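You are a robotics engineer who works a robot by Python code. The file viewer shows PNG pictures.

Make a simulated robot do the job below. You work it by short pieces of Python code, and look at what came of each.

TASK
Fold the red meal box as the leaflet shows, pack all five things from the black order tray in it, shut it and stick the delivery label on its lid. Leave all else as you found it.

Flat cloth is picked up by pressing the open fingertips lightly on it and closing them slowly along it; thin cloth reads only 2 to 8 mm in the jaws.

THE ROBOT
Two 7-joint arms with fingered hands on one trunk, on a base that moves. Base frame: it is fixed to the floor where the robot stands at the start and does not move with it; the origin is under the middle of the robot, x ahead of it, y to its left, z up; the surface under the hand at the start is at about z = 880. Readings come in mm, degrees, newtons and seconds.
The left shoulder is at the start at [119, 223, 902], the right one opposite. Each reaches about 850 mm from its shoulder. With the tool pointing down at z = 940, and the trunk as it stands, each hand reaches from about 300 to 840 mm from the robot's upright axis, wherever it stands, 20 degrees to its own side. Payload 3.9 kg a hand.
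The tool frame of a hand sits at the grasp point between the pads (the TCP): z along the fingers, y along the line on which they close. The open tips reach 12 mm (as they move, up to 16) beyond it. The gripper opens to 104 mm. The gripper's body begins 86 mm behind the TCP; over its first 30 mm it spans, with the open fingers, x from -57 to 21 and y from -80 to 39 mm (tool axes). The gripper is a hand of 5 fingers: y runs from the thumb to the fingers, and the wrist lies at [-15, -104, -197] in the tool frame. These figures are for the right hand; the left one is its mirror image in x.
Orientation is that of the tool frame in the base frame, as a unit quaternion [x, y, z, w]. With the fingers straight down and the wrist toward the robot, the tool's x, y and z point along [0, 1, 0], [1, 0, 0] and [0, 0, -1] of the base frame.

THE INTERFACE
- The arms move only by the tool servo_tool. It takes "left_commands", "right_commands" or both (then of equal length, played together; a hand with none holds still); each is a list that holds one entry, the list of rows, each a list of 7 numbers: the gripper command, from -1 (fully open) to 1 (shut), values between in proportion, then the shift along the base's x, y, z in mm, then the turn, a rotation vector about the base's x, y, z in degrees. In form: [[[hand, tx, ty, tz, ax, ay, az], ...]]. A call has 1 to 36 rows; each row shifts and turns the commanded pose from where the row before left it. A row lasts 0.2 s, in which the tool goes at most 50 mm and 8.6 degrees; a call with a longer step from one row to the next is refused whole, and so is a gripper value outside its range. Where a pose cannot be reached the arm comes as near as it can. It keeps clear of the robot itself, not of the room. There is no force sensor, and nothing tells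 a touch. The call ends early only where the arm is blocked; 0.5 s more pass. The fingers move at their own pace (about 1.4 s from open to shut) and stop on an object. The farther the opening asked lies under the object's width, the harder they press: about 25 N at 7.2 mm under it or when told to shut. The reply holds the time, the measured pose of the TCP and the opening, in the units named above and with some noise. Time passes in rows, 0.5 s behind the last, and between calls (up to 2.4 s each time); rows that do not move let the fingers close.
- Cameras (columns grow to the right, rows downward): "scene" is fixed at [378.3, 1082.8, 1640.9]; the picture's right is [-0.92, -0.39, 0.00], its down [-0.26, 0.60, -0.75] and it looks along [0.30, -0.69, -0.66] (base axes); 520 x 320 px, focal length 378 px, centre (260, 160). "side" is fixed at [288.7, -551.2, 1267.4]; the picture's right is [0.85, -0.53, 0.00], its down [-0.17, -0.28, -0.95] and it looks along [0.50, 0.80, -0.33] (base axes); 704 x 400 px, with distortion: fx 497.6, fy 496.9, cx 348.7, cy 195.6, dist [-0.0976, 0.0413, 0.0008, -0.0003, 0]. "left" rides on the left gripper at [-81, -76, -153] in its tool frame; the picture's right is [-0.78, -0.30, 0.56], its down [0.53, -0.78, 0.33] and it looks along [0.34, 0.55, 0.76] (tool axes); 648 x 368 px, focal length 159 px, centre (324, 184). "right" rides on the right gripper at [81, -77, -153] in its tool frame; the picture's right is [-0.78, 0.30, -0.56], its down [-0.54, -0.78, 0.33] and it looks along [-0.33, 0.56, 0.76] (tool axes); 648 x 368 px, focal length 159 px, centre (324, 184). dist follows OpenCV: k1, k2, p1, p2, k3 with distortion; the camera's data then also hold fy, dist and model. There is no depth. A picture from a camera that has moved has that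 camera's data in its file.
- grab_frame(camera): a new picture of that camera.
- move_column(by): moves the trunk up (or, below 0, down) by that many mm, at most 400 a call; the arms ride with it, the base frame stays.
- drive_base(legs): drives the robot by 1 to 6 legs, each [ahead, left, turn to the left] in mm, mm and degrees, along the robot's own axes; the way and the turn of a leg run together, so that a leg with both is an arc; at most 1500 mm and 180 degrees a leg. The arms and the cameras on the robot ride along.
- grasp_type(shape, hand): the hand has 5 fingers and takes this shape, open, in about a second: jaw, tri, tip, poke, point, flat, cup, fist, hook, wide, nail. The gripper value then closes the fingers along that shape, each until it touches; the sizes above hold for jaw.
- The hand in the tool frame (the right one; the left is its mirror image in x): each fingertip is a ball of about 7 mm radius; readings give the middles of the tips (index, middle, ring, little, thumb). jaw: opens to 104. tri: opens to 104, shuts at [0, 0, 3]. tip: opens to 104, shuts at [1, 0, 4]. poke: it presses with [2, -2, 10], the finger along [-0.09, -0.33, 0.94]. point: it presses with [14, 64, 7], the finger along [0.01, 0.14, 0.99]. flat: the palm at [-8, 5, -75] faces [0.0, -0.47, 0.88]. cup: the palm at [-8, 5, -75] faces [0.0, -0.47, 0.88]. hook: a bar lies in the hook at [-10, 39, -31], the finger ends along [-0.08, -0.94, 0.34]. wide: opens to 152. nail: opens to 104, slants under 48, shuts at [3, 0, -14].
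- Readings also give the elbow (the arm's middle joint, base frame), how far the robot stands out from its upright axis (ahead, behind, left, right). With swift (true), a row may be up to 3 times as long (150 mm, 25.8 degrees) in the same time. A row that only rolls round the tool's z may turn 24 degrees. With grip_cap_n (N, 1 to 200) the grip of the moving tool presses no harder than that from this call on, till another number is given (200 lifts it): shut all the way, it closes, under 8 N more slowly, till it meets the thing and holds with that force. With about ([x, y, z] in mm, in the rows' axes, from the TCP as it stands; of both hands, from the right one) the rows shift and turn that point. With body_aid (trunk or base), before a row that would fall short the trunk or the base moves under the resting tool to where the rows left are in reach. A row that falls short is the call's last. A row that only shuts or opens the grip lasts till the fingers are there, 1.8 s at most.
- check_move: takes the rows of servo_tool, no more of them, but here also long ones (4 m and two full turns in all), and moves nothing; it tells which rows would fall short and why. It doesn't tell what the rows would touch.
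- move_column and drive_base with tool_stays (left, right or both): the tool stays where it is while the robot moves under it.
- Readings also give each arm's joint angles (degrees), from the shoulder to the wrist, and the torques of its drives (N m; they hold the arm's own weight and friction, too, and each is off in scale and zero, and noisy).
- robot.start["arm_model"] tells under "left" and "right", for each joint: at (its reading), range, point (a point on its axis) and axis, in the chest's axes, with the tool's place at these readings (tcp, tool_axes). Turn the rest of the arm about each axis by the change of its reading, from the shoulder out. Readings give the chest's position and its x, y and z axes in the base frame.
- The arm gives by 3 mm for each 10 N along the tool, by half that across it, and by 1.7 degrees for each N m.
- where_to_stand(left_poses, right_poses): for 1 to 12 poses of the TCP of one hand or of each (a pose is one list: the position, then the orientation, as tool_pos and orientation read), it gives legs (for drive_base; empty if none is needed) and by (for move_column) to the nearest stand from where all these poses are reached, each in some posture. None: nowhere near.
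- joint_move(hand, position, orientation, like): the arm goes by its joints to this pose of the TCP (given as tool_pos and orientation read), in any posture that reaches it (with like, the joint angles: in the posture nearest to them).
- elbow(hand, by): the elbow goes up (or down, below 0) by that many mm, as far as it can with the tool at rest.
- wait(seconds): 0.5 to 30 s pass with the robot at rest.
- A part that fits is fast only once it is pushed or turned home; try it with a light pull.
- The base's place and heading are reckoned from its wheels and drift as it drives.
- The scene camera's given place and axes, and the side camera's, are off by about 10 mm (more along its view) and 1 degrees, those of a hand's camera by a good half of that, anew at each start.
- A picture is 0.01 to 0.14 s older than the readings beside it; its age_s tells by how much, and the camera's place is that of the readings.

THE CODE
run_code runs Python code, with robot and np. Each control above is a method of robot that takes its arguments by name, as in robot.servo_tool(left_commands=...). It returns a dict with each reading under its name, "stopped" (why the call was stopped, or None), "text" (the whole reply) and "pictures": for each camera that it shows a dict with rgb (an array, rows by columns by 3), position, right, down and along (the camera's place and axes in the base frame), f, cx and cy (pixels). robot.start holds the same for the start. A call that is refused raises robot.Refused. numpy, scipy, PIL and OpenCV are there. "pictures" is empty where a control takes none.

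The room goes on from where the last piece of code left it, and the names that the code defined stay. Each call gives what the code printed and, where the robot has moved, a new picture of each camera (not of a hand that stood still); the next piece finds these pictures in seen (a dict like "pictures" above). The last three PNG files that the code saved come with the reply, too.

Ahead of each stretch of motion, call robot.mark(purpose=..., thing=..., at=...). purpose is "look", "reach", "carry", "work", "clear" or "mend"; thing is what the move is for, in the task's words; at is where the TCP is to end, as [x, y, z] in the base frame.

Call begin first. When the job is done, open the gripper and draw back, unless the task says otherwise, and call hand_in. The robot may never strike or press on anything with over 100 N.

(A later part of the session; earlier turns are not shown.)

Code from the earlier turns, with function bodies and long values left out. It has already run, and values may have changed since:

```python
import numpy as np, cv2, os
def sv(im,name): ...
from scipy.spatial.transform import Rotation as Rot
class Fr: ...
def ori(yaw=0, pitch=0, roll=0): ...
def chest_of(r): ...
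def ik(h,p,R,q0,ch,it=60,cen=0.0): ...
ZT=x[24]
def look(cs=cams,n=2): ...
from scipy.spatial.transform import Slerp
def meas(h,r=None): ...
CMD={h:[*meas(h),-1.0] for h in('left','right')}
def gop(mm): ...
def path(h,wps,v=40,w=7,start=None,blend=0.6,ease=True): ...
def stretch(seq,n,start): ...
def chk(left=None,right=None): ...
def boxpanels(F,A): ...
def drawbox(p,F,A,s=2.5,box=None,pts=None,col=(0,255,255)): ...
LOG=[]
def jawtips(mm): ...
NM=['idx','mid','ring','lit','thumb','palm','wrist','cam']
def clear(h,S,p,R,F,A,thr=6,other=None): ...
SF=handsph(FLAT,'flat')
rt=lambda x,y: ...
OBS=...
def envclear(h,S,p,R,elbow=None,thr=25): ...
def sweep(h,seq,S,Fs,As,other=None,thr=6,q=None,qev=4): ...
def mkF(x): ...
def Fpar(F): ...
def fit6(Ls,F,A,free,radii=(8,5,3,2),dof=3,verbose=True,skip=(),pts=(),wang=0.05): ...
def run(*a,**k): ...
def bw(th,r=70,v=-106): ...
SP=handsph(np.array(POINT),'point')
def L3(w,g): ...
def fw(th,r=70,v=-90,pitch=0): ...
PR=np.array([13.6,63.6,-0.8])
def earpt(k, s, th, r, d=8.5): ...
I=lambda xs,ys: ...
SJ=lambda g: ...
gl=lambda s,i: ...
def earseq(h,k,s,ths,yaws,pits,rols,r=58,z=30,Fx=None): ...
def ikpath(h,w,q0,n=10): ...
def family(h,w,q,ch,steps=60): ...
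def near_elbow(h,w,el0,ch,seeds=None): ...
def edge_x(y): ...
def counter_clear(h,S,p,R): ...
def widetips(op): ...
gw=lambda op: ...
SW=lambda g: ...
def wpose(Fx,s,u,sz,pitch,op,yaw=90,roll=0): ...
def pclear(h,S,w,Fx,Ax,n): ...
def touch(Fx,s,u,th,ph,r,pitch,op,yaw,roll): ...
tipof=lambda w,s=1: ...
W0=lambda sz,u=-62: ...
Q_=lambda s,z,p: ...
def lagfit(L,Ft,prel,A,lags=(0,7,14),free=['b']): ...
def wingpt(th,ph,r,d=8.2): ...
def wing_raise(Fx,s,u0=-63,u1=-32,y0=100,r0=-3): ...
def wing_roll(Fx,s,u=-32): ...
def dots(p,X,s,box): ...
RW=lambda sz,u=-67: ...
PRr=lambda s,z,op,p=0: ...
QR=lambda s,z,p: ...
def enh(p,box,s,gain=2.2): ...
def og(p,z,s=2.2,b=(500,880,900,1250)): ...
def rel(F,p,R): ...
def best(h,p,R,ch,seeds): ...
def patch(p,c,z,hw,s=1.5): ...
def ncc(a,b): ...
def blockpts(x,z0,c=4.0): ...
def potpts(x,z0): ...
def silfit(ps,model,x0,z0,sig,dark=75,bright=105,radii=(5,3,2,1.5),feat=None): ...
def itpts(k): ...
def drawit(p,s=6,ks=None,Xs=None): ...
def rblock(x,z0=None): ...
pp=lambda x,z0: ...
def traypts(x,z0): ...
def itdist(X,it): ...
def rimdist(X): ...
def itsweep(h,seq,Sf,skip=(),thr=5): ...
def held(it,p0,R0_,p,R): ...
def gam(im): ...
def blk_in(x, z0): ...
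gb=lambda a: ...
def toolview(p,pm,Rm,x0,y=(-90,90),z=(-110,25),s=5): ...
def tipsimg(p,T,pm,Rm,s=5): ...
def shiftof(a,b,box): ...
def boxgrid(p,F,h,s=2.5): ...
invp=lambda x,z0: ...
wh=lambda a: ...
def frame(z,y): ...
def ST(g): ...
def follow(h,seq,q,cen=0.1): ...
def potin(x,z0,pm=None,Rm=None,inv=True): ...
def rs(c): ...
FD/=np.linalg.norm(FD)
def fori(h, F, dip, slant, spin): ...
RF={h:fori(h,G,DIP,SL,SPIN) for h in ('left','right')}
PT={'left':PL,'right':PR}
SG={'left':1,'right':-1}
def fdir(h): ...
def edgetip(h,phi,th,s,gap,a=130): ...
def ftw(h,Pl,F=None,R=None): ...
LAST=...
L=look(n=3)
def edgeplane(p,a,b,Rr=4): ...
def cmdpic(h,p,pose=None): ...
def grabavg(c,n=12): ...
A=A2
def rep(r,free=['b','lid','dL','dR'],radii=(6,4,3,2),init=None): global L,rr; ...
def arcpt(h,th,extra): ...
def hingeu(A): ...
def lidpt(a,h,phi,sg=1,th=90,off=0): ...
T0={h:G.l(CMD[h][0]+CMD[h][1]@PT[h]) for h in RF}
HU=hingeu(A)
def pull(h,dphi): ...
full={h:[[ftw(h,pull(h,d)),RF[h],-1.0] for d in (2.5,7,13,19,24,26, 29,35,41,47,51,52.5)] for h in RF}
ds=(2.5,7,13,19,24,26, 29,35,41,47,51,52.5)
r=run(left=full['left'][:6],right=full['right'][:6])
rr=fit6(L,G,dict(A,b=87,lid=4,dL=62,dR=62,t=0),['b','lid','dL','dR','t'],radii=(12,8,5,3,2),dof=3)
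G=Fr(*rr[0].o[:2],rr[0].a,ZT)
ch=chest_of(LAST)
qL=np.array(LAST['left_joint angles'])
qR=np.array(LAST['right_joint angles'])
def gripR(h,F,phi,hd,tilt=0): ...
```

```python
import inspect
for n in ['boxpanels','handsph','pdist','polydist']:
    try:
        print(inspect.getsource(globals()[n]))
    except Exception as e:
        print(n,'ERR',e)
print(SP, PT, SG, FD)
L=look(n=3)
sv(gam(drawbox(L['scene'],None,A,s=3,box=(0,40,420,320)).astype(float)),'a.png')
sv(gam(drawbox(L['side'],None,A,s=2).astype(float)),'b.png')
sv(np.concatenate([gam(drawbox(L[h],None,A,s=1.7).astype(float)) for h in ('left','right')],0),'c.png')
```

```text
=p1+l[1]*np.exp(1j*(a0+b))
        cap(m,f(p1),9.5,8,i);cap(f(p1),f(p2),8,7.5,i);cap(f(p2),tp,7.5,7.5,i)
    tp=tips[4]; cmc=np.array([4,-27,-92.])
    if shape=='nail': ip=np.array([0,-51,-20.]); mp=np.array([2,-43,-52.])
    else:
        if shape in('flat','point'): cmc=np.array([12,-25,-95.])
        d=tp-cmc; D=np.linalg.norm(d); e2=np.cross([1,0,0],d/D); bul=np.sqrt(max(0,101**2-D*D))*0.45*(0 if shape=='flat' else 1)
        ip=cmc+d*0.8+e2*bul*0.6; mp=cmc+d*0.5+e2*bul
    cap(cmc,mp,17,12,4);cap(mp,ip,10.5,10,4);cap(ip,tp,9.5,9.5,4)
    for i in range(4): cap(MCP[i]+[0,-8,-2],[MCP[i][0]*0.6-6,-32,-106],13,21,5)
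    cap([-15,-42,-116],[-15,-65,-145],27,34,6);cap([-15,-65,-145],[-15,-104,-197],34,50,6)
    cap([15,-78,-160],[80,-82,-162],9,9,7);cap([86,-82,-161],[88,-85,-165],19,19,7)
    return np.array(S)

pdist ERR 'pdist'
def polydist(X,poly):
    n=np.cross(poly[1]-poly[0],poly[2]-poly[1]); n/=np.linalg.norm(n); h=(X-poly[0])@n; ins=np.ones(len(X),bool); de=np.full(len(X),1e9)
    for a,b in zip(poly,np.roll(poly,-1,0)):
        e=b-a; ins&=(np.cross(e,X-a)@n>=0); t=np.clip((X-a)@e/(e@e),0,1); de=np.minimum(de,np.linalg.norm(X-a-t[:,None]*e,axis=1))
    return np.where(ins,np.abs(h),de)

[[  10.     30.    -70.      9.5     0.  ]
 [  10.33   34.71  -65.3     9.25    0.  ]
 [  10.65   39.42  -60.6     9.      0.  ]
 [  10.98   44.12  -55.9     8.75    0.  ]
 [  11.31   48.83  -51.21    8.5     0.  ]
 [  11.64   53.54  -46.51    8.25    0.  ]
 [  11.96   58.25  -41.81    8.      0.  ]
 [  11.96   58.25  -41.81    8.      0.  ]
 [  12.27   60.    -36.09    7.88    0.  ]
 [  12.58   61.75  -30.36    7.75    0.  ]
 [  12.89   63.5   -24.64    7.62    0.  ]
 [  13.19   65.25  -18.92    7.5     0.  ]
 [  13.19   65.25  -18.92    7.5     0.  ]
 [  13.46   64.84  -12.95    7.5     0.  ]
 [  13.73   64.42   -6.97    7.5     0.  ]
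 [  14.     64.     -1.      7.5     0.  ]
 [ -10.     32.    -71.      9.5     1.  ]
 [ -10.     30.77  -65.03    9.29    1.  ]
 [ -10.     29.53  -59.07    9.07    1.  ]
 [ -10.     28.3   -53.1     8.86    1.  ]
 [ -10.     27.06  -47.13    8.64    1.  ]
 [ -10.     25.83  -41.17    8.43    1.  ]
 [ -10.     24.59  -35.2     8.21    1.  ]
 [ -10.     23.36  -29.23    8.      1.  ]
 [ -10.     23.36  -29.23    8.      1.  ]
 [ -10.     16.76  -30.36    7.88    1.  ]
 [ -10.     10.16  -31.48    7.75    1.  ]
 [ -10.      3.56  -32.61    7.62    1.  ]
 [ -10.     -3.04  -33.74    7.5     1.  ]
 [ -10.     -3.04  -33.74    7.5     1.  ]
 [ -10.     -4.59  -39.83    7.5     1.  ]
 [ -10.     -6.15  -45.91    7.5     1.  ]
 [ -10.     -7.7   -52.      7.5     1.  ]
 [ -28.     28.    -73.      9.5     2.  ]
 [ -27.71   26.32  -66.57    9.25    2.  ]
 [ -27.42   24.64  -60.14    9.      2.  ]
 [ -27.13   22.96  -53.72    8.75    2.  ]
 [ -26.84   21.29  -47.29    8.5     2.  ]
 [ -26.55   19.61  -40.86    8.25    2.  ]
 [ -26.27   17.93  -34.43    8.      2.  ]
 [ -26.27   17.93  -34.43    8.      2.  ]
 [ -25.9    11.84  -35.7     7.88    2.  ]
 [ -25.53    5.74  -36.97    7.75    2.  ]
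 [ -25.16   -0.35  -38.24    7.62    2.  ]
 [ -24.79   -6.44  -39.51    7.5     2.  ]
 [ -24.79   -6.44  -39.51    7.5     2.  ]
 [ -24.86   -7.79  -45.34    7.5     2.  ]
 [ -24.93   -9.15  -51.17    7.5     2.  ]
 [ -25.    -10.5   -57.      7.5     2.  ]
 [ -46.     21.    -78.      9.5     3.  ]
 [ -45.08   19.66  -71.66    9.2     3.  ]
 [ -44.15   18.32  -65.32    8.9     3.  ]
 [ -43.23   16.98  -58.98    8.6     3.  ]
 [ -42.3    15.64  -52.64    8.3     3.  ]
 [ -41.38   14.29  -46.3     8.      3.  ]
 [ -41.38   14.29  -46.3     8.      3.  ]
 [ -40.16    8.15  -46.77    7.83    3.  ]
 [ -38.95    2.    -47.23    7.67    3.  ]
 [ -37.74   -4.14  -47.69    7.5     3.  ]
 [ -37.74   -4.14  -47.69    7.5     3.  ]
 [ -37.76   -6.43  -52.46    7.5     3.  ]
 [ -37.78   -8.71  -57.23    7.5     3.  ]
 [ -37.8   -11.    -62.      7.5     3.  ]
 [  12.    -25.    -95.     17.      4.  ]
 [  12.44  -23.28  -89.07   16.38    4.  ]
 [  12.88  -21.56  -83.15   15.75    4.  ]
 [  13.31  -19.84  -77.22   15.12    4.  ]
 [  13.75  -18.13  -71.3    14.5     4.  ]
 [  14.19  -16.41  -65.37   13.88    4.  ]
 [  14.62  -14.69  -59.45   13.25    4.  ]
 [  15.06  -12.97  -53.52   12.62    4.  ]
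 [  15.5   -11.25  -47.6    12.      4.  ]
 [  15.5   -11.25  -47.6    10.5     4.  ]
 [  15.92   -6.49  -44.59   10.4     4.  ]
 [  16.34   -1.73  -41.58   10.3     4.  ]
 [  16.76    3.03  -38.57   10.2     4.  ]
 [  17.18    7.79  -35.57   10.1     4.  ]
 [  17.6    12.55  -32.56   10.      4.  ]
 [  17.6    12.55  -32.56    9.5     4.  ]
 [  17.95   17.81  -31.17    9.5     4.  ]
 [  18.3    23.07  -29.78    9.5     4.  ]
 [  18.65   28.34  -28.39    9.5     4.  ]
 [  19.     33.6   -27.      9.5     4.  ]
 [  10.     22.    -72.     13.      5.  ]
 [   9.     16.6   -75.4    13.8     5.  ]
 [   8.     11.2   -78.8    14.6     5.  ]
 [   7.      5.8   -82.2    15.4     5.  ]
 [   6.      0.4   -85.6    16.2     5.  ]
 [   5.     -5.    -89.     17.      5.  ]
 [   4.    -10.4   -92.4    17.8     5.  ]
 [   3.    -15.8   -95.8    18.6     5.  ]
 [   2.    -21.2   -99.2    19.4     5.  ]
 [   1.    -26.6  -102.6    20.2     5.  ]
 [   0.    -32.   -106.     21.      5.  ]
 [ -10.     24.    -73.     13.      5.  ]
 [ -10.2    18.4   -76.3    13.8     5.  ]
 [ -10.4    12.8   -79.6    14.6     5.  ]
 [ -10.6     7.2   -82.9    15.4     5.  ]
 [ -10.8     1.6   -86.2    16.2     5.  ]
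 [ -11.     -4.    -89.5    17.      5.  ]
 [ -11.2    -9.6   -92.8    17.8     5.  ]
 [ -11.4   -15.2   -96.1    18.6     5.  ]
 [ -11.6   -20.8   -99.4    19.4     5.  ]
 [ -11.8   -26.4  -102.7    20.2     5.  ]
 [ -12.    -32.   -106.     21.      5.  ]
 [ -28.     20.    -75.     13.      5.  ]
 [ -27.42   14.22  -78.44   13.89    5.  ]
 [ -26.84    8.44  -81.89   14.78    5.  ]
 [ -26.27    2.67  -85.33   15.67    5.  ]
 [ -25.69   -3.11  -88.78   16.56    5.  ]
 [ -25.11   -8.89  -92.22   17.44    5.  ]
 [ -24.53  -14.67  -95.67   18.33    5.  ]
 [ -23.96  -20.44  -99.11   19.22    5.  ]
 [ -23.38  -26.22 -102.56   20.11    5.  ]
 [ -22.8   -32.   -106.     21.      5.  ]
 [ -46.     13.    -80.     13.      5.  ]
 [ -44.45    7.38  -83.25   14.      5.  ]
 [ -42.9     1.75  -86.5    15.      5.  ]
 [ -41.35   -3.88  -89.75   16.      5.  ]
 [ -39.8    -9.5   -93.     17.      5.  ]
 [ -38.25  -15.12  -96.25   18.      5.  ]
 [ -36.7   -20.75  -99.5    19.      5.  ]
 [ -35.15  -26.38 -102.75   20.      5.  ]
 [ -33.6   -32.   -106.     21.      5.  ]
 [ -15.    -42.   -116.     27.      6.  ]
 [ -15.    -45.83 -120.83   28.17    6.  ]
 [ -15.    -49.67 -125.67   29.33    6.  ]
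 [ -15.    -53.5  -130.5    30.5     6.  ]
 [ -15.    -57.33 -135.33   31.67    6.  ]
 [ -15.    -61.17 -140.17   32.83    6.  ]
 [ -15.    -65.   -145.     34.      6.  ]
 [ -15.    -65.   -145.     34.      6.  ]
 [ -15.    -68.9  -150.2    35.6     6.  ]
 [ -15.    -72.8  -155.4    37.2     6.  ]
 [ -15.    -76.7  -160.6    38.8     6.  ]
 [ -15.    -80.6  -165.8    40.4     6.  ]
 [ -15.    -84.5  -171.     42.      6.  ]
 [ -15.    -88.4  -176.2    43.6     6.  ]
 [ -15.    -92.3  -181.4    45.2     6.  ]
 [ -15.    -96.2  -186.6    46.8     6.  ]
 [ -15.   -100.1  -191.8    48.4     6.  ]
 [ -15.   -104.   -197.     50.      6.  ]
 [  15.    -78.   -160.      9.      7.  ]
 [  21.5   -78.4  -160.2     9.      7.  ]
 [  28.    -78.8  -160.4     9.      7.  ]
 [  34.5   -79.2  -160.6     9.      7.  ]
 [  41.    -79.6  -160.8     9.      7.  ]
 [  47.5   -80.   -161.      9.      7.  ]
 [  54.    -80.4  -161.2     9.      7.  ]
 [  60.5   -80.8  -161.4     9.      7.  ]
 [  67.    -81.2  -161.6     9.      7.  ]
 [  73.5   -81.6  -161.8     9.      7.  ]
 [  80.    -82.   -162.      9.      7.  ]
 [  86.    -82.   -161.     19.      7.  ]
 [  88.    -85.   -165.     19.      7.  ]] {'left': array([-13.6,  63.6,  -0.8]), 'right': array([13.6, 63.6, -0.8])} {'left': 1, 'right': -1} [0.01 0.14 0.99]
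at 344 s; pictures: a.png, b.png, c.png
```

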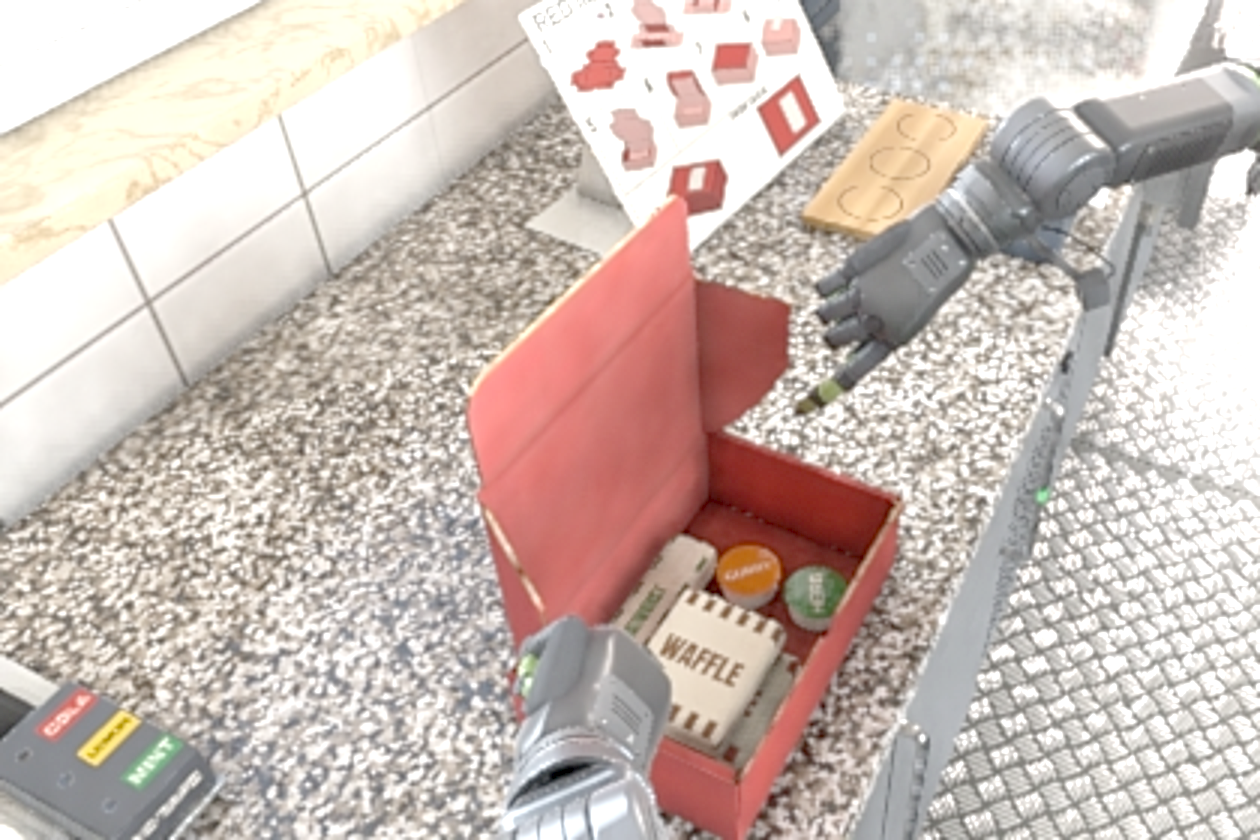

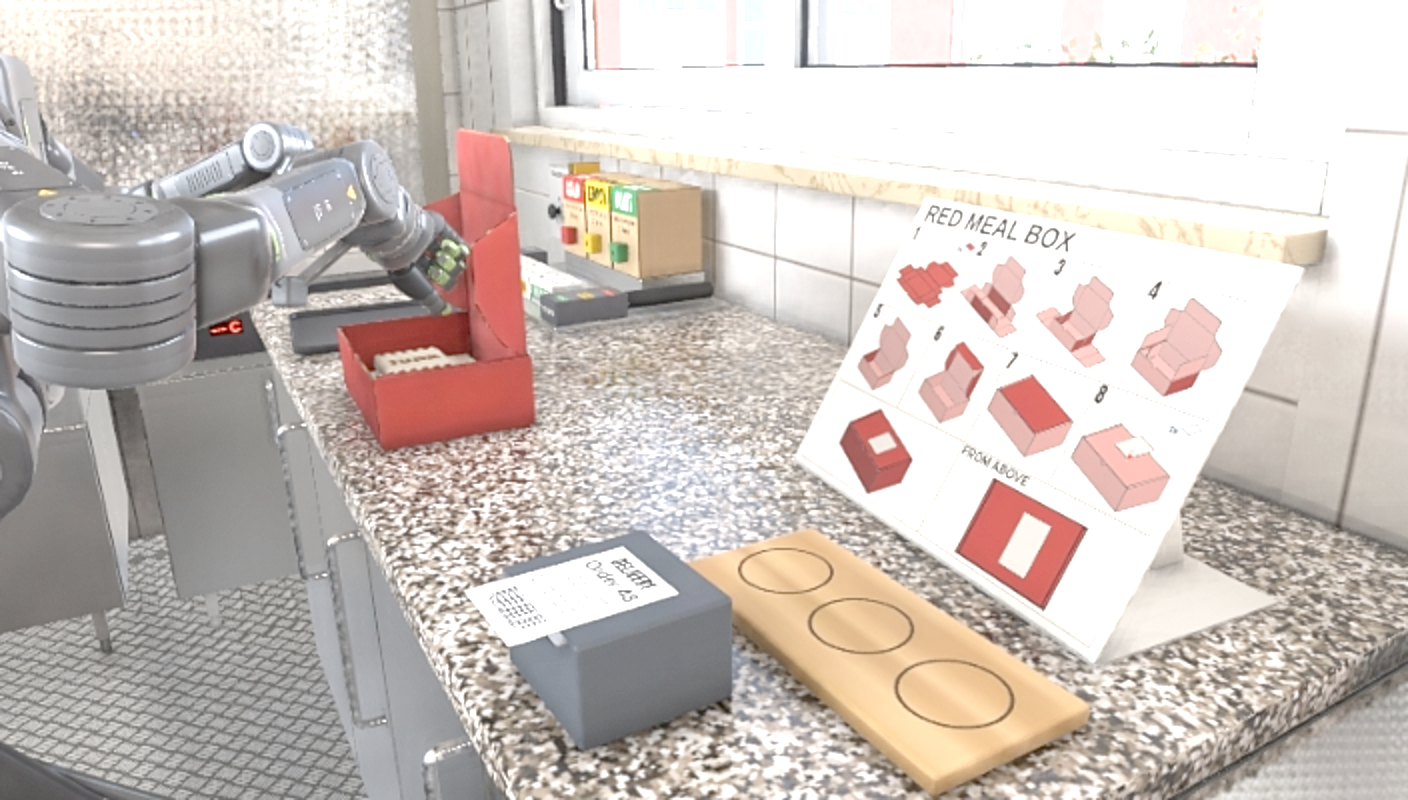

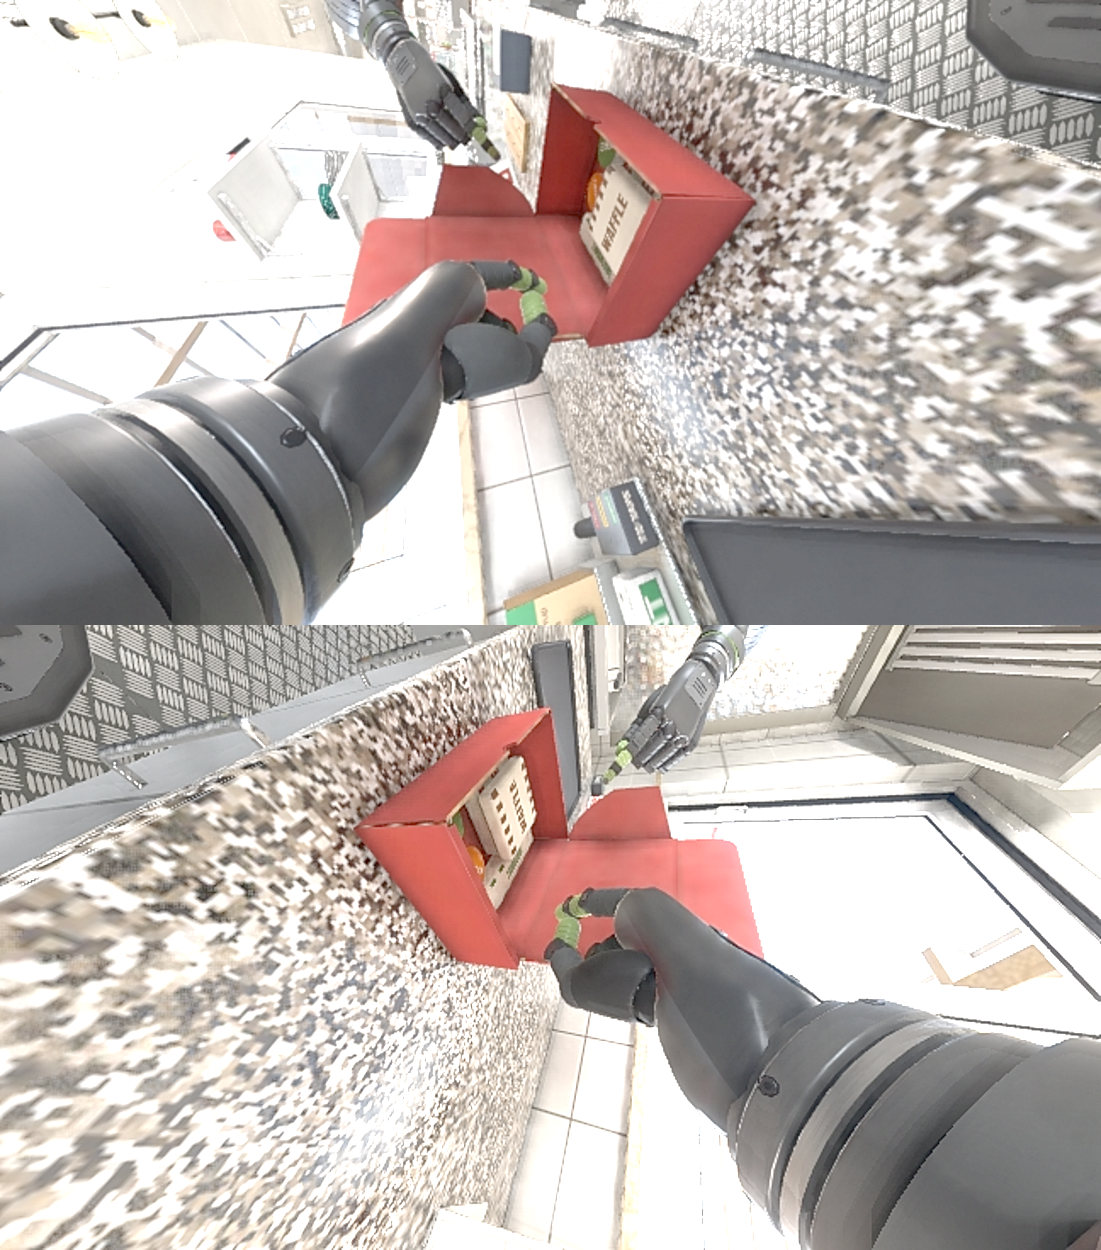

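```python
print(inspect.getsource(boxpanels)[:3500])
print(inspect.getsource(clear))
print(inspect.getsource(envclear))
L=look(cs=['side'],n=8)
sv(drawbox(L['side'],None,A,s=6,box=(400,130,620,330)),'a.png')
```

```text
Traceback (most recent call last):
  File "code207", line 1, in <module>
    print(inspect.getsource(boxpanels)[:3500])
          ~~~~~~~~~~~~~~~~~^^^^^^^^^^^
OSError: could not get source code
at 344 s; pictures: none, as the robot has not moved
```

```python
P=boxpanels(Fr(0,0,0,0),A)
for k in ('f','b','lid','t','dL','dR'): print(k,P[k].round(1).tolist())
print(list(P))
L=look(cs=['side'],n=8)
sv(drawbox(L['side'],None,A,s=6,box=(400,130,620,330)),'a.png')
```

```text
f [[-87.0, -130.0, 1.2], [-89.8, -130.0, 81.2], [-89.8, 130.0, 81.2], [-87.0, 130.0, 1.2]]
b [[87.0, -130.0, 1.2], [88.4, -130.0, 81.2], [88.4, 130.0, 81.2], [87.0, 130.0, 1.2]]
lid [[88.4, -121.0, 81.2], [84.4, -121.0, 250.2], [84.4, 121.0, 250.2], [88.4, 121.0, 81.2]]
t [[84.4, -116.0, 250.2], [83.0, -116.0, 310.2], [82.6, -104.0, 325.2], [82.6, 104.0, 325.2], [83.0, 116.0, 310.2], [84.4, 116.0, 250.2]]
dL [[88.3, 121.0, 85.2], [69.4, 130.5, 91.8], [48.5, 141.0, 110.3], [23.5, 153.2, 148.7], [21.9, 153.2, 217.7], [84.6, 121.0, 242.2]]
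dR [[88.3, -121.0, 85.2], [70.3, -132.1, 91.8], [50.4, -144.3, 110.3], [26.6, -158.6, 148.8], [24.9, -158.6, 217.8], [84.6, -121.0, 242.2]]
['base', 'f', 'b', 'lid', 't', 'efL', 'ebL', 'dL', 'sL', 'iL', 'efR', 'ebR', 'dR', 'sR', 'iR']
at 344 s; pictures: a.png
```

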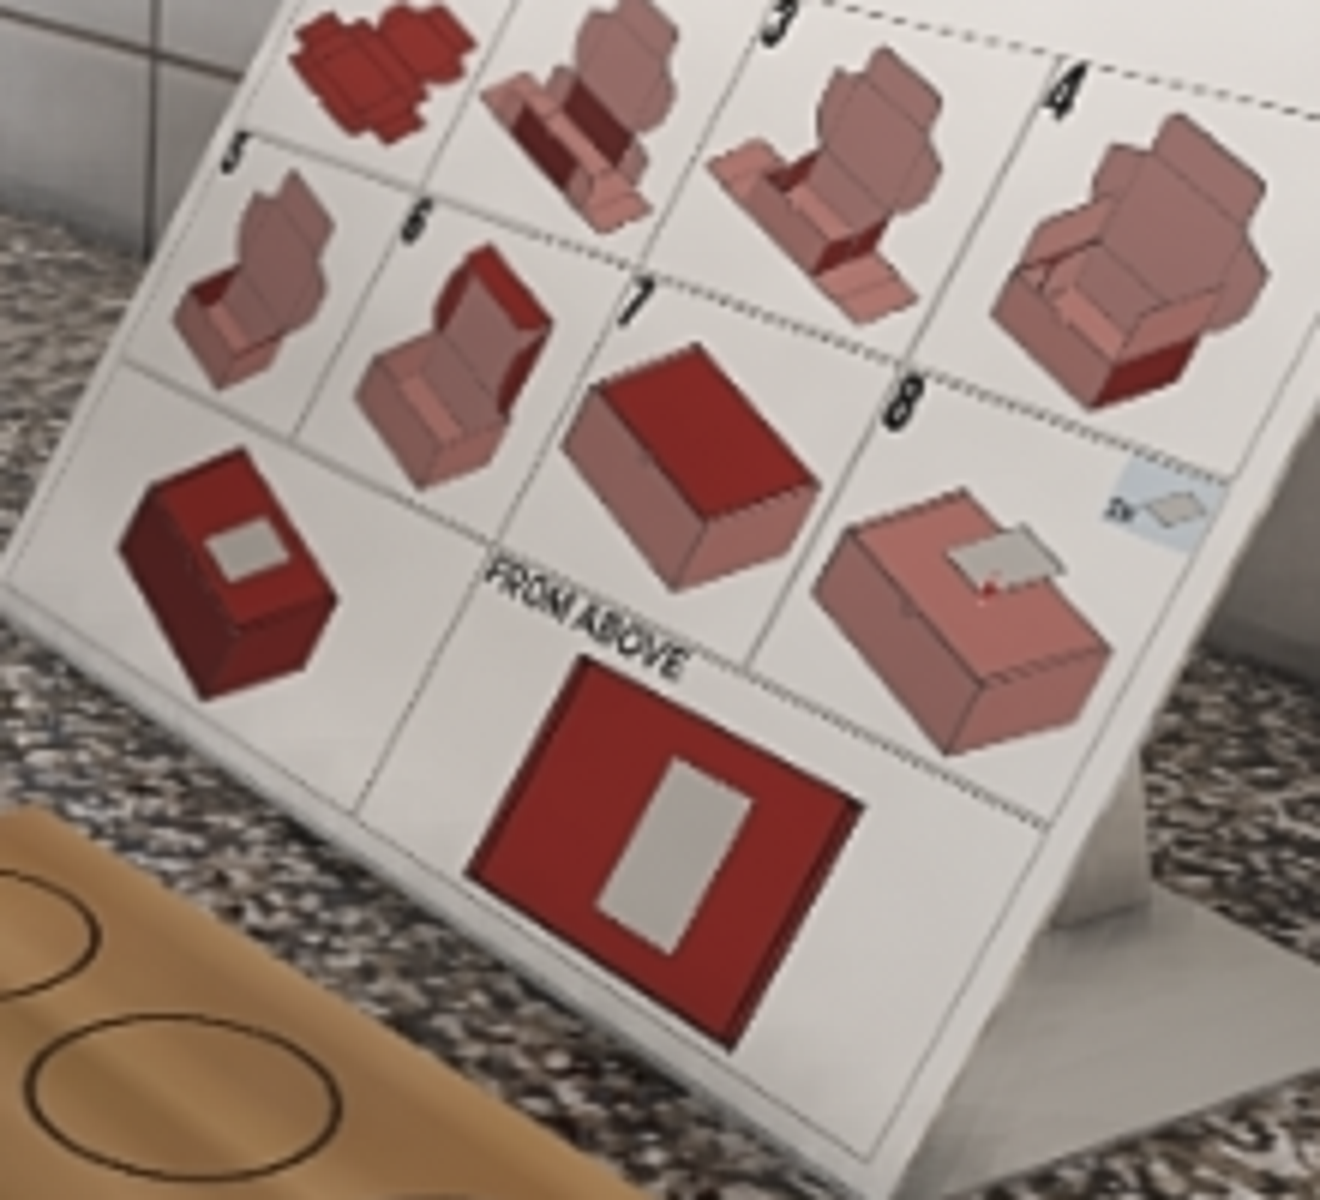

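```python
print(len(LOG))
for i,(r,c) in enumerate(LOG):
    for h in ('left','right'):
        t=np.array(r[h+'_fingertips'])
        if t[0][1]>45 and t[1][1]<10:
            pm,Rm=meas(h,r); e=Rm.T@(pm-c[h][0]); rv=Rot.from_matrix(c[h][1].T@Rm).as_rotvec(degrees=True)
            d=t[0]-PT[h]
            if np.abs(d).max()>0.9 or np.abs(e).max()>1.5: print(i,round(r.get('time',0),1),h,'tipdef',d.round(1),'tcp err tool',e.round(1),'rot',rv.round(1),'p',pm.round(0))
print({j['at'] if 0 else i:j['range'] for i,j in enumerate(robot.start['arm_model']['right']['joints'])} if 'joints' in robot.start['arm_model']['right'] else robot.start['arm_model']['right'].keys())
print(LAST['right_fingertips'])
```

```text
85
8 0 right tipdef [-0.2 -0.5  0.8] tcp err tool [ 0.9 -1.4  1.7] rot [-0.2  0.   0.2] p [703. 360. 876.]
9 0 right tipdef [ 0.9 -0.9  0.5] tcp err tool [ 0.6 -0.8 -0.5] rot [-0.1  0.1 -0.3] p [697. 279. 891.]
10 0 right tipdef [ 0.4 -1.5  0. ] tcp err tool [-0.8  0.1  0.9] rot [-0.   0.1  0.1] p [609. 385. 890.]
11 0 right tipdef [ 0.6 -2.   1.4] tcp err tool [ 0.7 -2.6  2.2] rot [-0.  -0.   0.2] p [464. 306. 890.]
12 0 right tipdef [ 0.2 -0.9  0.8] tcp err tool [ 0.6 -1.6  1.8] rot [-0.  -0.   0.3] p [570. 389. 902.]
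14 0 left tipdef [-0.3 -1.3  1. ] tcp err tool [-0.4 -1.  -1.1] rot [-0.1  0.1  0.1] p [530. 855. 982.]
15 0 left tipdef [-0.3 -1.3  1. ] tcp err tool [-0.2 -1.1 -1. ] rot [-0.1  0.1  0.1] p [530. 856. 982.]
16 0 left tipdef [-0.3 -1.3  1. ] tcp err tool [-0.   1.6 -0.8] rot [ 0.1 -0.1 -0. ] p [618. 803. 889.]
17 0 left tipdef [-1.  -1.   0.9] tcp err tool [0.2 1.7 0.7] rot [-0.3 -0.4  0.3] p [566. 663. 892.]
18 0 left tipdef [-0.2  0.   1.1] tcp err tool [-0.9  0.6 -0.7] rot [-0.1 -0.2 -0.1] p [529. 645. 904.]
81 0 left tipdef [ 0.2 -3.8  1.9] tcp err tool [ 0.6 -0.8 -1.3] rot [-0.4 -0.2  0.2] p [ 752.  870. 1077.]
81 0 right tipdef [-0.3 -2.7  2. ] tcp err tool [-2.2 -1.  -0.3] rot [-0.1  0.3  0.3] p [ 718.  356. 1078.]
83 0 left tipdef [-1.1 -2.7  2.6] tcp err tool [ 0.4  0.2 -0.2] rot [-0.1 -0.2  0.3] p [ 681.  807. 1075.]
83 0 right tipdef [ 1.  -1.4  1.4] tcp err tool [-0.3 -2.  -0. ] rot [ 0.2  0.2 -0.1] p [ 652.  427. 1074.]
84 0 left tipdef [-0.3 -0.3  1. ] tcp err tool [ 1.1  1.  -2.3] rot [-0.3 -0.2  0.3] p [ 641.  810. 1039.]
84 0 right tipdef [ 0.8 -0.4  1.2] tcp err tool [-0.3 -0.6 -0.3] rot [ 0.1  0.3 -0. ] p [ 613.  431. 1036.]
dict_keys(['at', 'range', 'point', 'axis', 'slides', 'tcp', 'tool_axes'])
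[[14.4, 63.2, 0.4], [-9.8, -7.1, -57.1], [-25.3, -10.0, -61.5], [-37.4, -9.9, -66.0], [17.5, 30.7, -26.4]]
at 344 s; pictures: none, as the robot has not moved
```

```python
print(robot.start['arm_model']['right']['range'])
nrm=np.array([0,-0.47,0.88]); nrm/=np.linalg.norm(nrm); alg=np.array([0,nrm[2],-nrm[1]])
for k in range(7):
    m=SF[SF[:,4]==k]; print(NM[k],[(round(s[0]),round((s[:3]-[-8,5,-75])@alg),round((s[:3]-[-8,5,-75])@nrm+s[3])) for s in m[::max(1,len(m)//6)]])
for i,(r,c) in enumerate(LOG):
    for h in ('left','right'):
        t=np.array(r[h+'_fingertips'])
        if t[1][1]>90: print(i,h,t.round(0).tolist()); break
ch=chest_of(LAST)
def edgept(phi,th,r=75,v=0):
    f=np.radians(phi); t=np.radians(phi+th)
    return np.array([hingeu(A)-169*np.sin(f)-r*np.sin(t),v,81.2+169*np.cos(f)+r*np.cos(t)])
def needang(phi,th):
    e=edgept(phi,th); return np.degrees(np.arctan2(hingeu(A)-e[0],e[2]-81.2))
def flatR(yaw,tilt): return G.R@Rot.from_euler('y',-tilt,degrees=True).as_matrix()@ori(yaw,28.1)
q0=np.array(LAST['right_joint angles'])
for yaw in (0,15,30,45,60):
    pc=np.array([-8,5,-75.])+alg*35
    wps=[]
    R=flatR(yaw,0); wps.append((G.w(edgept(0,0,v=-30)+[-60,-30,30])-R@pc,R,-1)); wps.append((G.w(edgept(0,0,v=-30)+[0,0,10])-R@pc,R,-1))
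    for th in (0,20,45,70,97):
        R=flatR(yaw,needang(2,th)*0.7); wps.append((G.w(edgept(2,th,v=-30))-R@pc,R,-1))
    s=path('right',wps); f=follow('right',s,q0); print('flat',yaw,None if f is None else (round(f[0]),round(f[1]),round(f[2]),f[3].round(0)))
for spin in (60,78,90,105):
  for slant in (0,15,30):
    pc=PT['right']-FD*22; wps=[]
    R=fori('right',G,8,slant,spin); wps.append((G.w(edgept(0,0)+[-60,-30,30])-R@pc,R,-1)); wps.append((G.w(edgept(0,0)+[0,0,18])-R@pc,R,-1))
    for th in (0,20,45,70,97):
        R=fori('right',G,8-needang(2,th)*0.9,slant,spin); wps.append((G.w(edgept(2,th)+[0,0,8])-R@pc,R,-1))
    s=path('right',wps); f=follow('right',s,q0); print('point',spin,slant,None if f is None else (round(f[0]),round(f[1]),round(f[2]),f[3].round(0)))
```

```text
[[-66.0, 170.0], [-23.0, 147.0], [-147.0, 147.0], [2.0, 144.0], [-164.0, 164.0], [-115.0, 115.0], [-172.0, 172.0]]
idx [(10, 24, 2), (10, 38, 1), (10, 51, 0), (10, 64, 0), (11, 70, 1), (11, 82, 4), (11, 88, 6), (11, 98, 11)]
mid [(-10, 26, 0), (-10, 38, 2), (-10, 50, 4), (-10, 62, 5), (-11, 68, 6), (-11, 82, 8), (-11, 95, 10), (-11, 101, 11), (-11, 114, 13)]
ring [(-28, 21, 0), (-29, 34, 3), (-29, 47, 6), (-30, 60, 8), (-30, 66, 10), (-31, 78, 13), (-31, 85, 14), (-32, 96, 17)]
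lit [(-46, 13, -1), (-47, 26, 2), (-49, 39, 4), (-49, 45, 5), (-51, 58, 8), (-52, 64, 9), (-53, 74, 11)]
thumb [(12, -36, 13), (19, -19, 13), (25, -1, 12), (29, 10, 10), (36, 27, 11), (40, 38, 11), (47, 56, 12)]
palm [(10, 16, 8), (4, -22, 10), (-10, 11, 6), (-11, -28, 10), (-27, 0, 7), (-23, -41, 11), (-40, -21, 8)]
wrist [(-15, -61, 13), (-15, -78, 9), (-15, -95, 5), (-15, -107, 3), (-15, -124, -1), (-15, -142, -4)]
5 right [[12.0, 97.0, -25.0], [-11.0, 106.0, -20.0], [-33.0, 97.0, -24.0], [-53.0, 73.0, -34.0], [38.0, 58.0, -48.0]]
6 right [[12.0, 97.0, -25.0], [-11.0, 106.0, -20.0], [-33.0, 97.0, -24.0], [-54.0, 74.0, -35.0], [39.0, 57.0, -48.0]]
7 right [[12.0, 97.0, -25.0], [-11.0, 106.0, -20.0], [-33.0, 97.0, -24.0], [-54.0, 73.0, -31.0], [40.0, 57.0, -47.0]]
flat 0 (4, 40, 16, array([ 49.,  17., -76., 121., -31., -97.,  71.]))
flat 15 (10, 40, 15, array([ 49.,  26., -74., 126., -23., -81.,  66.]))
flat 30 (13, 40, 15, array([ 46.,  33., -66., 128., -11., -62.,  54.]))
flat 45 (16, 41, 14, array([ 44.,  38., -58., 126.,   9., -45.,  35.]))
flat 60 (17, 34, 12, array([ 47.,  42., -55., 121.,  41., -34.,   6.]))
point 60 0 (5, 28, 23, array([ 15.,  23., -46., 120., -84., -28.,  29.]))
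point 60 15 (11, 2, 15, array([  9.,  16., -28., 116., -29.,   7., -19.]))
point 60 30 (16, 2, 12, array([ 28.,  34., -46., 107.,  24.,  20., -49.]))
point 78 0 (7, 40, 18, array([ 28.,  32., -57., 127., -55., -40.,  -5.]))
point 78 15 (12, 9, 14, array([ 18.,  29., -37., 123., -23.,  -9., -31.]))
point 78 30 (16, 4, 15, array([ 34.,  41., -50., 114.,  32.,  10., -67.]))
point 90 0 (8, 41, 18, array([ 38.,  35., -65., 131., -42., -51., -20.]))
point 90 15 (13, 20, 16, array([ 27.,  35., -45., 127., -19., -20., -38.]))
point 90 30 (16, 1, 15, array([ 37.,  43., -50., 118.,  31.,   1., -73.]))
point 105 0 (8, 42, 18, array([ 52.,  35., -75., 135., -29., -65., -35.]))
point 105 15 (11, 35, 18, array([ 40.,  40., -56., 131., -14., -35., -46.]))
point 105 30 (16, 12, 17, array([ 41.,  44., -52., 123.,  25., -12., -76.]))
at 344 s; pictures: none, as the robot has not moved
```

```python
print(OBS)
def strad(h,phi,out=0,d=50,hd=24,tilt=10,a=128,hh=50,F=None,th=92,dl=0):
    F=F or G; R=gripR(h,F,phi,hd,tilt); T=lidpt(a+dl,hh,phi,SG[h],th,10.6)+[0,SG[h]*out,0]
    tt=jawtips(d)[4]*[(-1 if h=='left' else 1),1,1]
    return F.w(T)-R@tt,R,gop(d)
def lidco(X,phi,F=None):
    F=F or G; P_=np.array([F.l(x) for x in np.atleast_2d(X)]); f=np.radians(phi); du=P_[:,0]-hingeu(A); dz=P_[:,2]-81.1
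    return np.c_[-du*np.sin(f)+dz*np.cos(f),-du*np.cos(f)-dz*np.sin(f),P_[:,1]]
for h in ('left','right'):
  for hd,tilt in ((20,0),(24,0),(24,10),(24,20),(20,20),(24,-10)):
    p,R,g=strad(h,1.4,0,hd=hd,tilt=tilt)
    tp=(jawtips(50)*[(-1 if h=='left' else 1),1,1])@R.T+p
    wps=[(CMD[h][0]+G.R@[-30,SG[h]*50,0],None,-1),strad(h,1.4,70,hd=hd,tilt=tilt),strad(h,1.4,0,hd=hd,tilt=tilt)]+[strad(h,ph,0,hd=hd,tilt=tilt) for ph in (15,30,45,58)]
    s=path(h,wps); q=np.array(LAST[h+'_joint angles']); Q=[]
    for p_,R_,g_ in s:
        q,e,a_=ik(h,p_,R_,q,ch,it=12,cen=0.15); Q.append(np.r_[q,e])
    Q=np.array(Q); print(h,hd,tilt,'j6 min',Q[:,5].min().round(),'emax',Q[:,7].max().round(1),'end',Q[-1,:7].round(0),'tips a,n,v',lidco(tp,1.4).round(0).tolist())
```

```text
{'disp': ((456, -78, 880), (599, 41, 958)), 'board': ((648, -255, 880), (797, 74, 899)), 'drinks': ((893, 843, 880), (1230, 1400, 945))}
left 20 0 j6 min -87.0 emax 0.0 end [ 19.  19.   3.  81. 121. -86. -47.] tips a,n,v [[134.0, -10.0, 107.0], [117.0, -10.0, 106.0], [101.0, -13.0, 110.0], [86.0, -17.0, 124.0], [128.0, 50.0, 130.0]]
left 24 0 j6 min -90.0 emax 0.0 end [ 20.  21.   0.  81. 121. -86. -46.] tips a,n,v [[134.0, -9.0, 102.0], [117.0, -8.0, 102.0], [101.0, -11.0, 105.0], [86.0, -17.0, 120.0], [128.0, 50.0, 130.0]]
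left 24 10 j6 min -86.0 emax 0.0 end [ 15.  23.   2.  91. 116. -78. -47.] tips a,n,v [[134.0, -8.0, 102.0], [117.0, -9.0, 104.0], [101.0, -13.0, 110.0], [89.0, -20.0, 126.0], [128.0, 50.0, 130.0]]
left 24 20 j6 min -83.0 emax 0.0 end [ 10.  24.   3. 100. 111. -70. -47.] tips a,n,v [[133.0, -8.0, 101.0], [117.0, -10.0, 106.0], [103.0, -15.0, 114.0], [94.0, -22.0, 132.0], [128.0, 50.0, 130.0]]
left 20 20 j6 min -79.0 emax 0.0 end [  8.  22.   5. 100. 112. -69. -48.] tips a,n,v [[133.0, -10.0, 105.0], [117.0, -12.0, 110.0], [103.0, -16.0, 118.0], [94.0, -22.0, 137.0], [128.0, 50.0, 130.0]]
left 24 -10 j6 min -94.0 emax 0.0 end [ 25.  19.  -2.  71. 124. -94. -45.] tips a,n,v [[134.0, -9.0, 103.0], [117.0, -8.0, 100.0], [100.0, -9.0, 101.0], [83.0, -14.0, 113.0], [128.0, 50.0, 130.0]]
right 20 0 j6 min -76.0 emax 0.0 end [ 13.  16.   0.  91. 118. -76. -46.] tips a,n,v [[134.0, -10.0, -107.0], [117.0, -10.0, -106.0], [101.0, -13.0, -110.0], [86.0, -17.0, -124.0], [128.0, 50.0, -130.0]]
right 24 0 j6 min -79.0 emax 0.0 end [ 15.  18.  -2.  91. 117. -76. -44.] tips a,n,v [[134.0, -9.0, -102.0], [117.0, -8.0, -102.0], [101.0, -11.0, -105.0], [86.0, -17.0, -120.0], [128.0, 50.0, -130.0]]
right 24 10 j6 min -76.0 emax 0.0 end [ 11.  20.  -2. 100. 111. -67. -45.] tips a,n,v [[134.0, -8.0, -102.0], [117.0, -9.0, -104.0], [101.0, -13.0, -110.0], [89.0, -20.0, -126.0], [128.0, 50.0, -130.0]]
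right 24 20 j6 min -73.0 emax 0.0 end [  6.  23.  -2. 109. 105. -58. -44.] tips a,n,v [[133.0, -8.0, -101.0], [117.0, -10.0, -106.0], [103.0, -15.0, -114.0], [94.0, -22.0, -132.0], [128.0, 50.0, -130.0]]
right 20 20 j6 min -69.0 emax 0.0 end [  4.  21.  -0. 109. 107. -57. -46.] tips a,n,v [[133.0, -10.0, -105.0], [117.0, -12.0, -110.0], [103.0, -16.0, -118.0], [94.0, -22.0, -137.0], [128.0, 50.0, -130.0]]
right 24 -10 j6 min -84.0 emax 0.0 end [ 19.  16.  -3.  82. 121. -84. -44.] tips a,n,v [[134.0, -9.0, -103.0], [117.0, -8.0, -100.0], [100.0, -9.0, -101.0], [83.0, -14.0, -113.0], [128.0, 50.0, -130.0]]
at 344 s; pictures: none, as the robot has not moved
```

```python
PC=np.array([-8,5,-75.])+alg*68+nrm*6.5
YF=35
def flatp(P_,tilt,F=None):
    F=F or G; R=F.R@Rot.from_euler('y',-tilt,degrees=True).as_matrix()@ori(YF,28.1); return F.w(P_)-R@PC,R,-1.0
E0=edgept(1.4,0,v=-20)
wr=[(CMD['right'][0]+G.R@[-55,-15,50],None,-1),flatp(E0+[-60,-15,58],0)]
wr[0]=(wr[0][0],Slerp([0,1],Rot.from_matrix([CMD['right'][1],wr[1][1]]))(0.25).as_matrix(),-1)
sr=path('right',wr,v=42,w=8)
pl=strad('left',1.4,95,tilt=5)
wl=[(CMD['left'][0]+G.R@[-15,70,10],Slerp([0,1],Rot.from_matrix([CMD['left'][1],pl[1]]))(0.4).as_matrix(),-1),(pl[0],pl[1],-1)]
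sl=path('left',wl,v=42,w=8)
n=max(len(sl),len(sr)); print(len(sl),len(sr))
sl=stretch(sl,n,CMD['left']); sr=stretch(sr,n,CMD['right'])
qr=sweep('right',sr,SP,G,A,thr=20); ql=sweep('left',sl,SP,G,A,thr=20)
print(clear('right',SF,*sr[-1][:2],G,A,60)); print(clear('left',SJ(-1),*sl[-1][:2],G,A,40))
chk(sl,sr)
```

```text
18 10
0 [ 606.  430. 1042.] [ 56.  69. -59. 129.  66. -40. -39.]   
4 [ 565.  428. 1085.] [ 52.  75. -48. 138.  66. -42. -19.]   
5 [ 563.  436. 1096.] [ 52.  73. -47. 139.  65. -45. -12.]   
6 [ 565.  447. 1106.] [ 54.  70. -46. 140.  63. -48.  -6.]   
7 [ 569.  459. 1115.] [ 56.  66. -46. 140.  61. -52.   1.]   
8 [ 572.  472. 1125.] [ 59.  63. -46. 139.  59. -56.   7.]   
12 [ 587.  522. 1163.] [ 71.  51. -53. 136.  52. -67.  32.]   
16 [ 601.  567. 1197.] [ 83.  42. -61. 132.  49. -73.  54.]   
17 [ 603.  574. 1202.] [ 85.  40. -63. 131.  49. -73.  57.]   
0 [ 641.  816. 1037.] [ 29.  60. -23. 119.  84. -55. -67.]   
2 [ 638.  837. 1040.]   idx-dL:18 
3 [ 637.  847. 1042.]   idx-dL:18 
4 [ 635.  857. 1043.] [ 34.  59. -20. 103. 106. -68. -58.]   
8 [ 643.  873. 1054.] [ 40.  52. -20.  84. 115. -83. -42.]   
12 [ 670.  853. 1071.] [ 46.  42. -18.  67. 117. -90. -20.]   
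16 [ 698.  833. 1088.] [ 45.  32.  -9.  58. 115. -91.   5.]   
17 [ 701.  831. 1090.] [ 45.  31.  -7.  58. 114. -91.   8.]   
mid-t:54 ring-t:48 lit-t:56

18 rows: every row is in reach
left fingertips at the last pose, as now bent (base frame): [[755.0, 799.0, 1106.0], [722.0, 885.0, 1085.0], [723.0, 892.0, 1071.0], [725.0, 896.0, 1059.0], [739.0, 838.0, 1110.0]]
right fingertips at the last pose, as now bent (base frame): [[644.0, 614.0, 1232.0], [580.0, 548.0, 1249.0], [583.0, 533.0, 1252.0], [588.0, 521.0, 1256.0], [607.0, 597.0, 1240.0]]
at 344 s; pictures: scene, side
```

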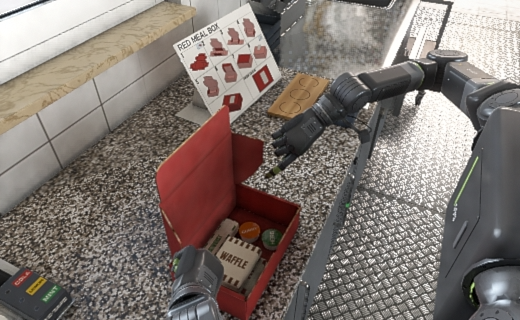

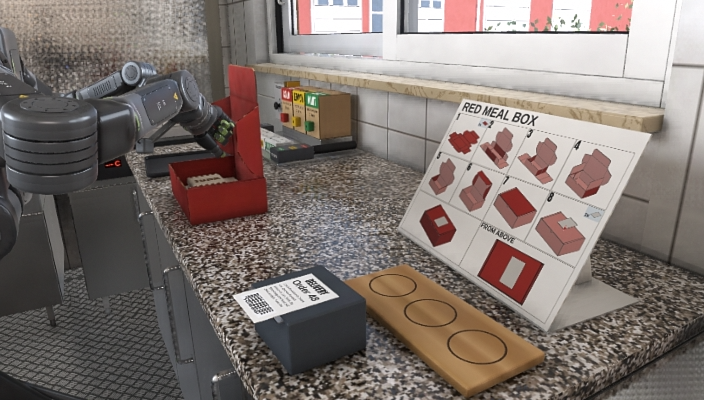

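```python
wr[0]=(CMD['right'][0]+G.R@[-35,-15,55],wr[0][1],-1)
sr=path('right',wr,v=42,w=8); n=max(len(sl),len(sr)); sr=stretch(sr,n,CMD['right'])
qr=sweep('right',sr,SP,G,A,thr=15,qev=6)
robot.mark(purpose='reach',thing='tuck flap of the red meal box',at=sr[-1][0].tolist())
r=run(left=sl,right=sr)
r=robot.grasp_type(shape='flat',hand='right'); LAST=r; CMD['right'][2]=-1.0
r=robot.grasp_type(shape='jaw',hand='left'); LAST=r; CMD['left'][2]=-1.0
print(r['right_joint angles'],r['left_joint angles'],r['right_fingertips'])
L=look(n=3)
rr=fit6(L,G,A,['b','lid','dL','dR','t'],radii=(5,3,2),dof=3)
sv(gam(drawbox(L['side'],rr[0],rr[1],s=5,box=(130,20,330,240)).astype(float)),'a.png')
sv(np.concatenate([gam(drawbox(L[h],rr[0],rr[1],s=1.7).astype(float)) for h in ('left','right')],0),'c.png')
```

```text
0 [ 609.  430. 1043.] [ 56.  68. -59. 129.  66. -40. -39.]   
6 [ 582.  446. 1110.] [ 56.  68. -47. 136.  65. -49.  -8.]   
12 [ 594.  522. 1165.] [ 72.  50. -53. 135.  53. -66.  31.]   
17 [ 603.  574. 1202.] [ 85.  40. -63. 131.  49. -73.  57.]   
t 348.9 stopped: None
  left [ 700.   830.1 1090.9] err [-0.94 -0.42  1.24] rot [-0.1  0.  -0. ] point 0.0 q [ 48.  41. -28.  60. 133. -81.   4.] elb [ 396. 1040. 1065.]
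  right [ 602.9  573.4 1201.9] err [-0.02 -0.26 -0.07] rot [0.2 0.1 0.3] point 0.0 q [ 76.  36. -51. 131.  48. -80.  50.] elb [ 440.  203. 1174.]
[76.5, 36.4, -51.1, 131.1, 48.4, -80.2, 50.3] [47.5, 41.1, -27.6, 60.4, 133.0, -80.8, 3.6] [[11.7, 95.4, -23.9], [-11.2, 106.4, -18.8], [-32.4, 98.3, -24.7], [-54.8, 74.5, -35.6], [40.6, 55.0, -46.6]]
pose [619.5 622.6  -4.3 880.8   0.    0. ] {'b': 89.8, 'lid': 0.8, 'dL': 60.8, 'dR': 57.9, 't': 0.6} n [258, 296, 207, 185] med 0.46
at 352 s; pictures: scene, right, left, side, a.png, c.png
```

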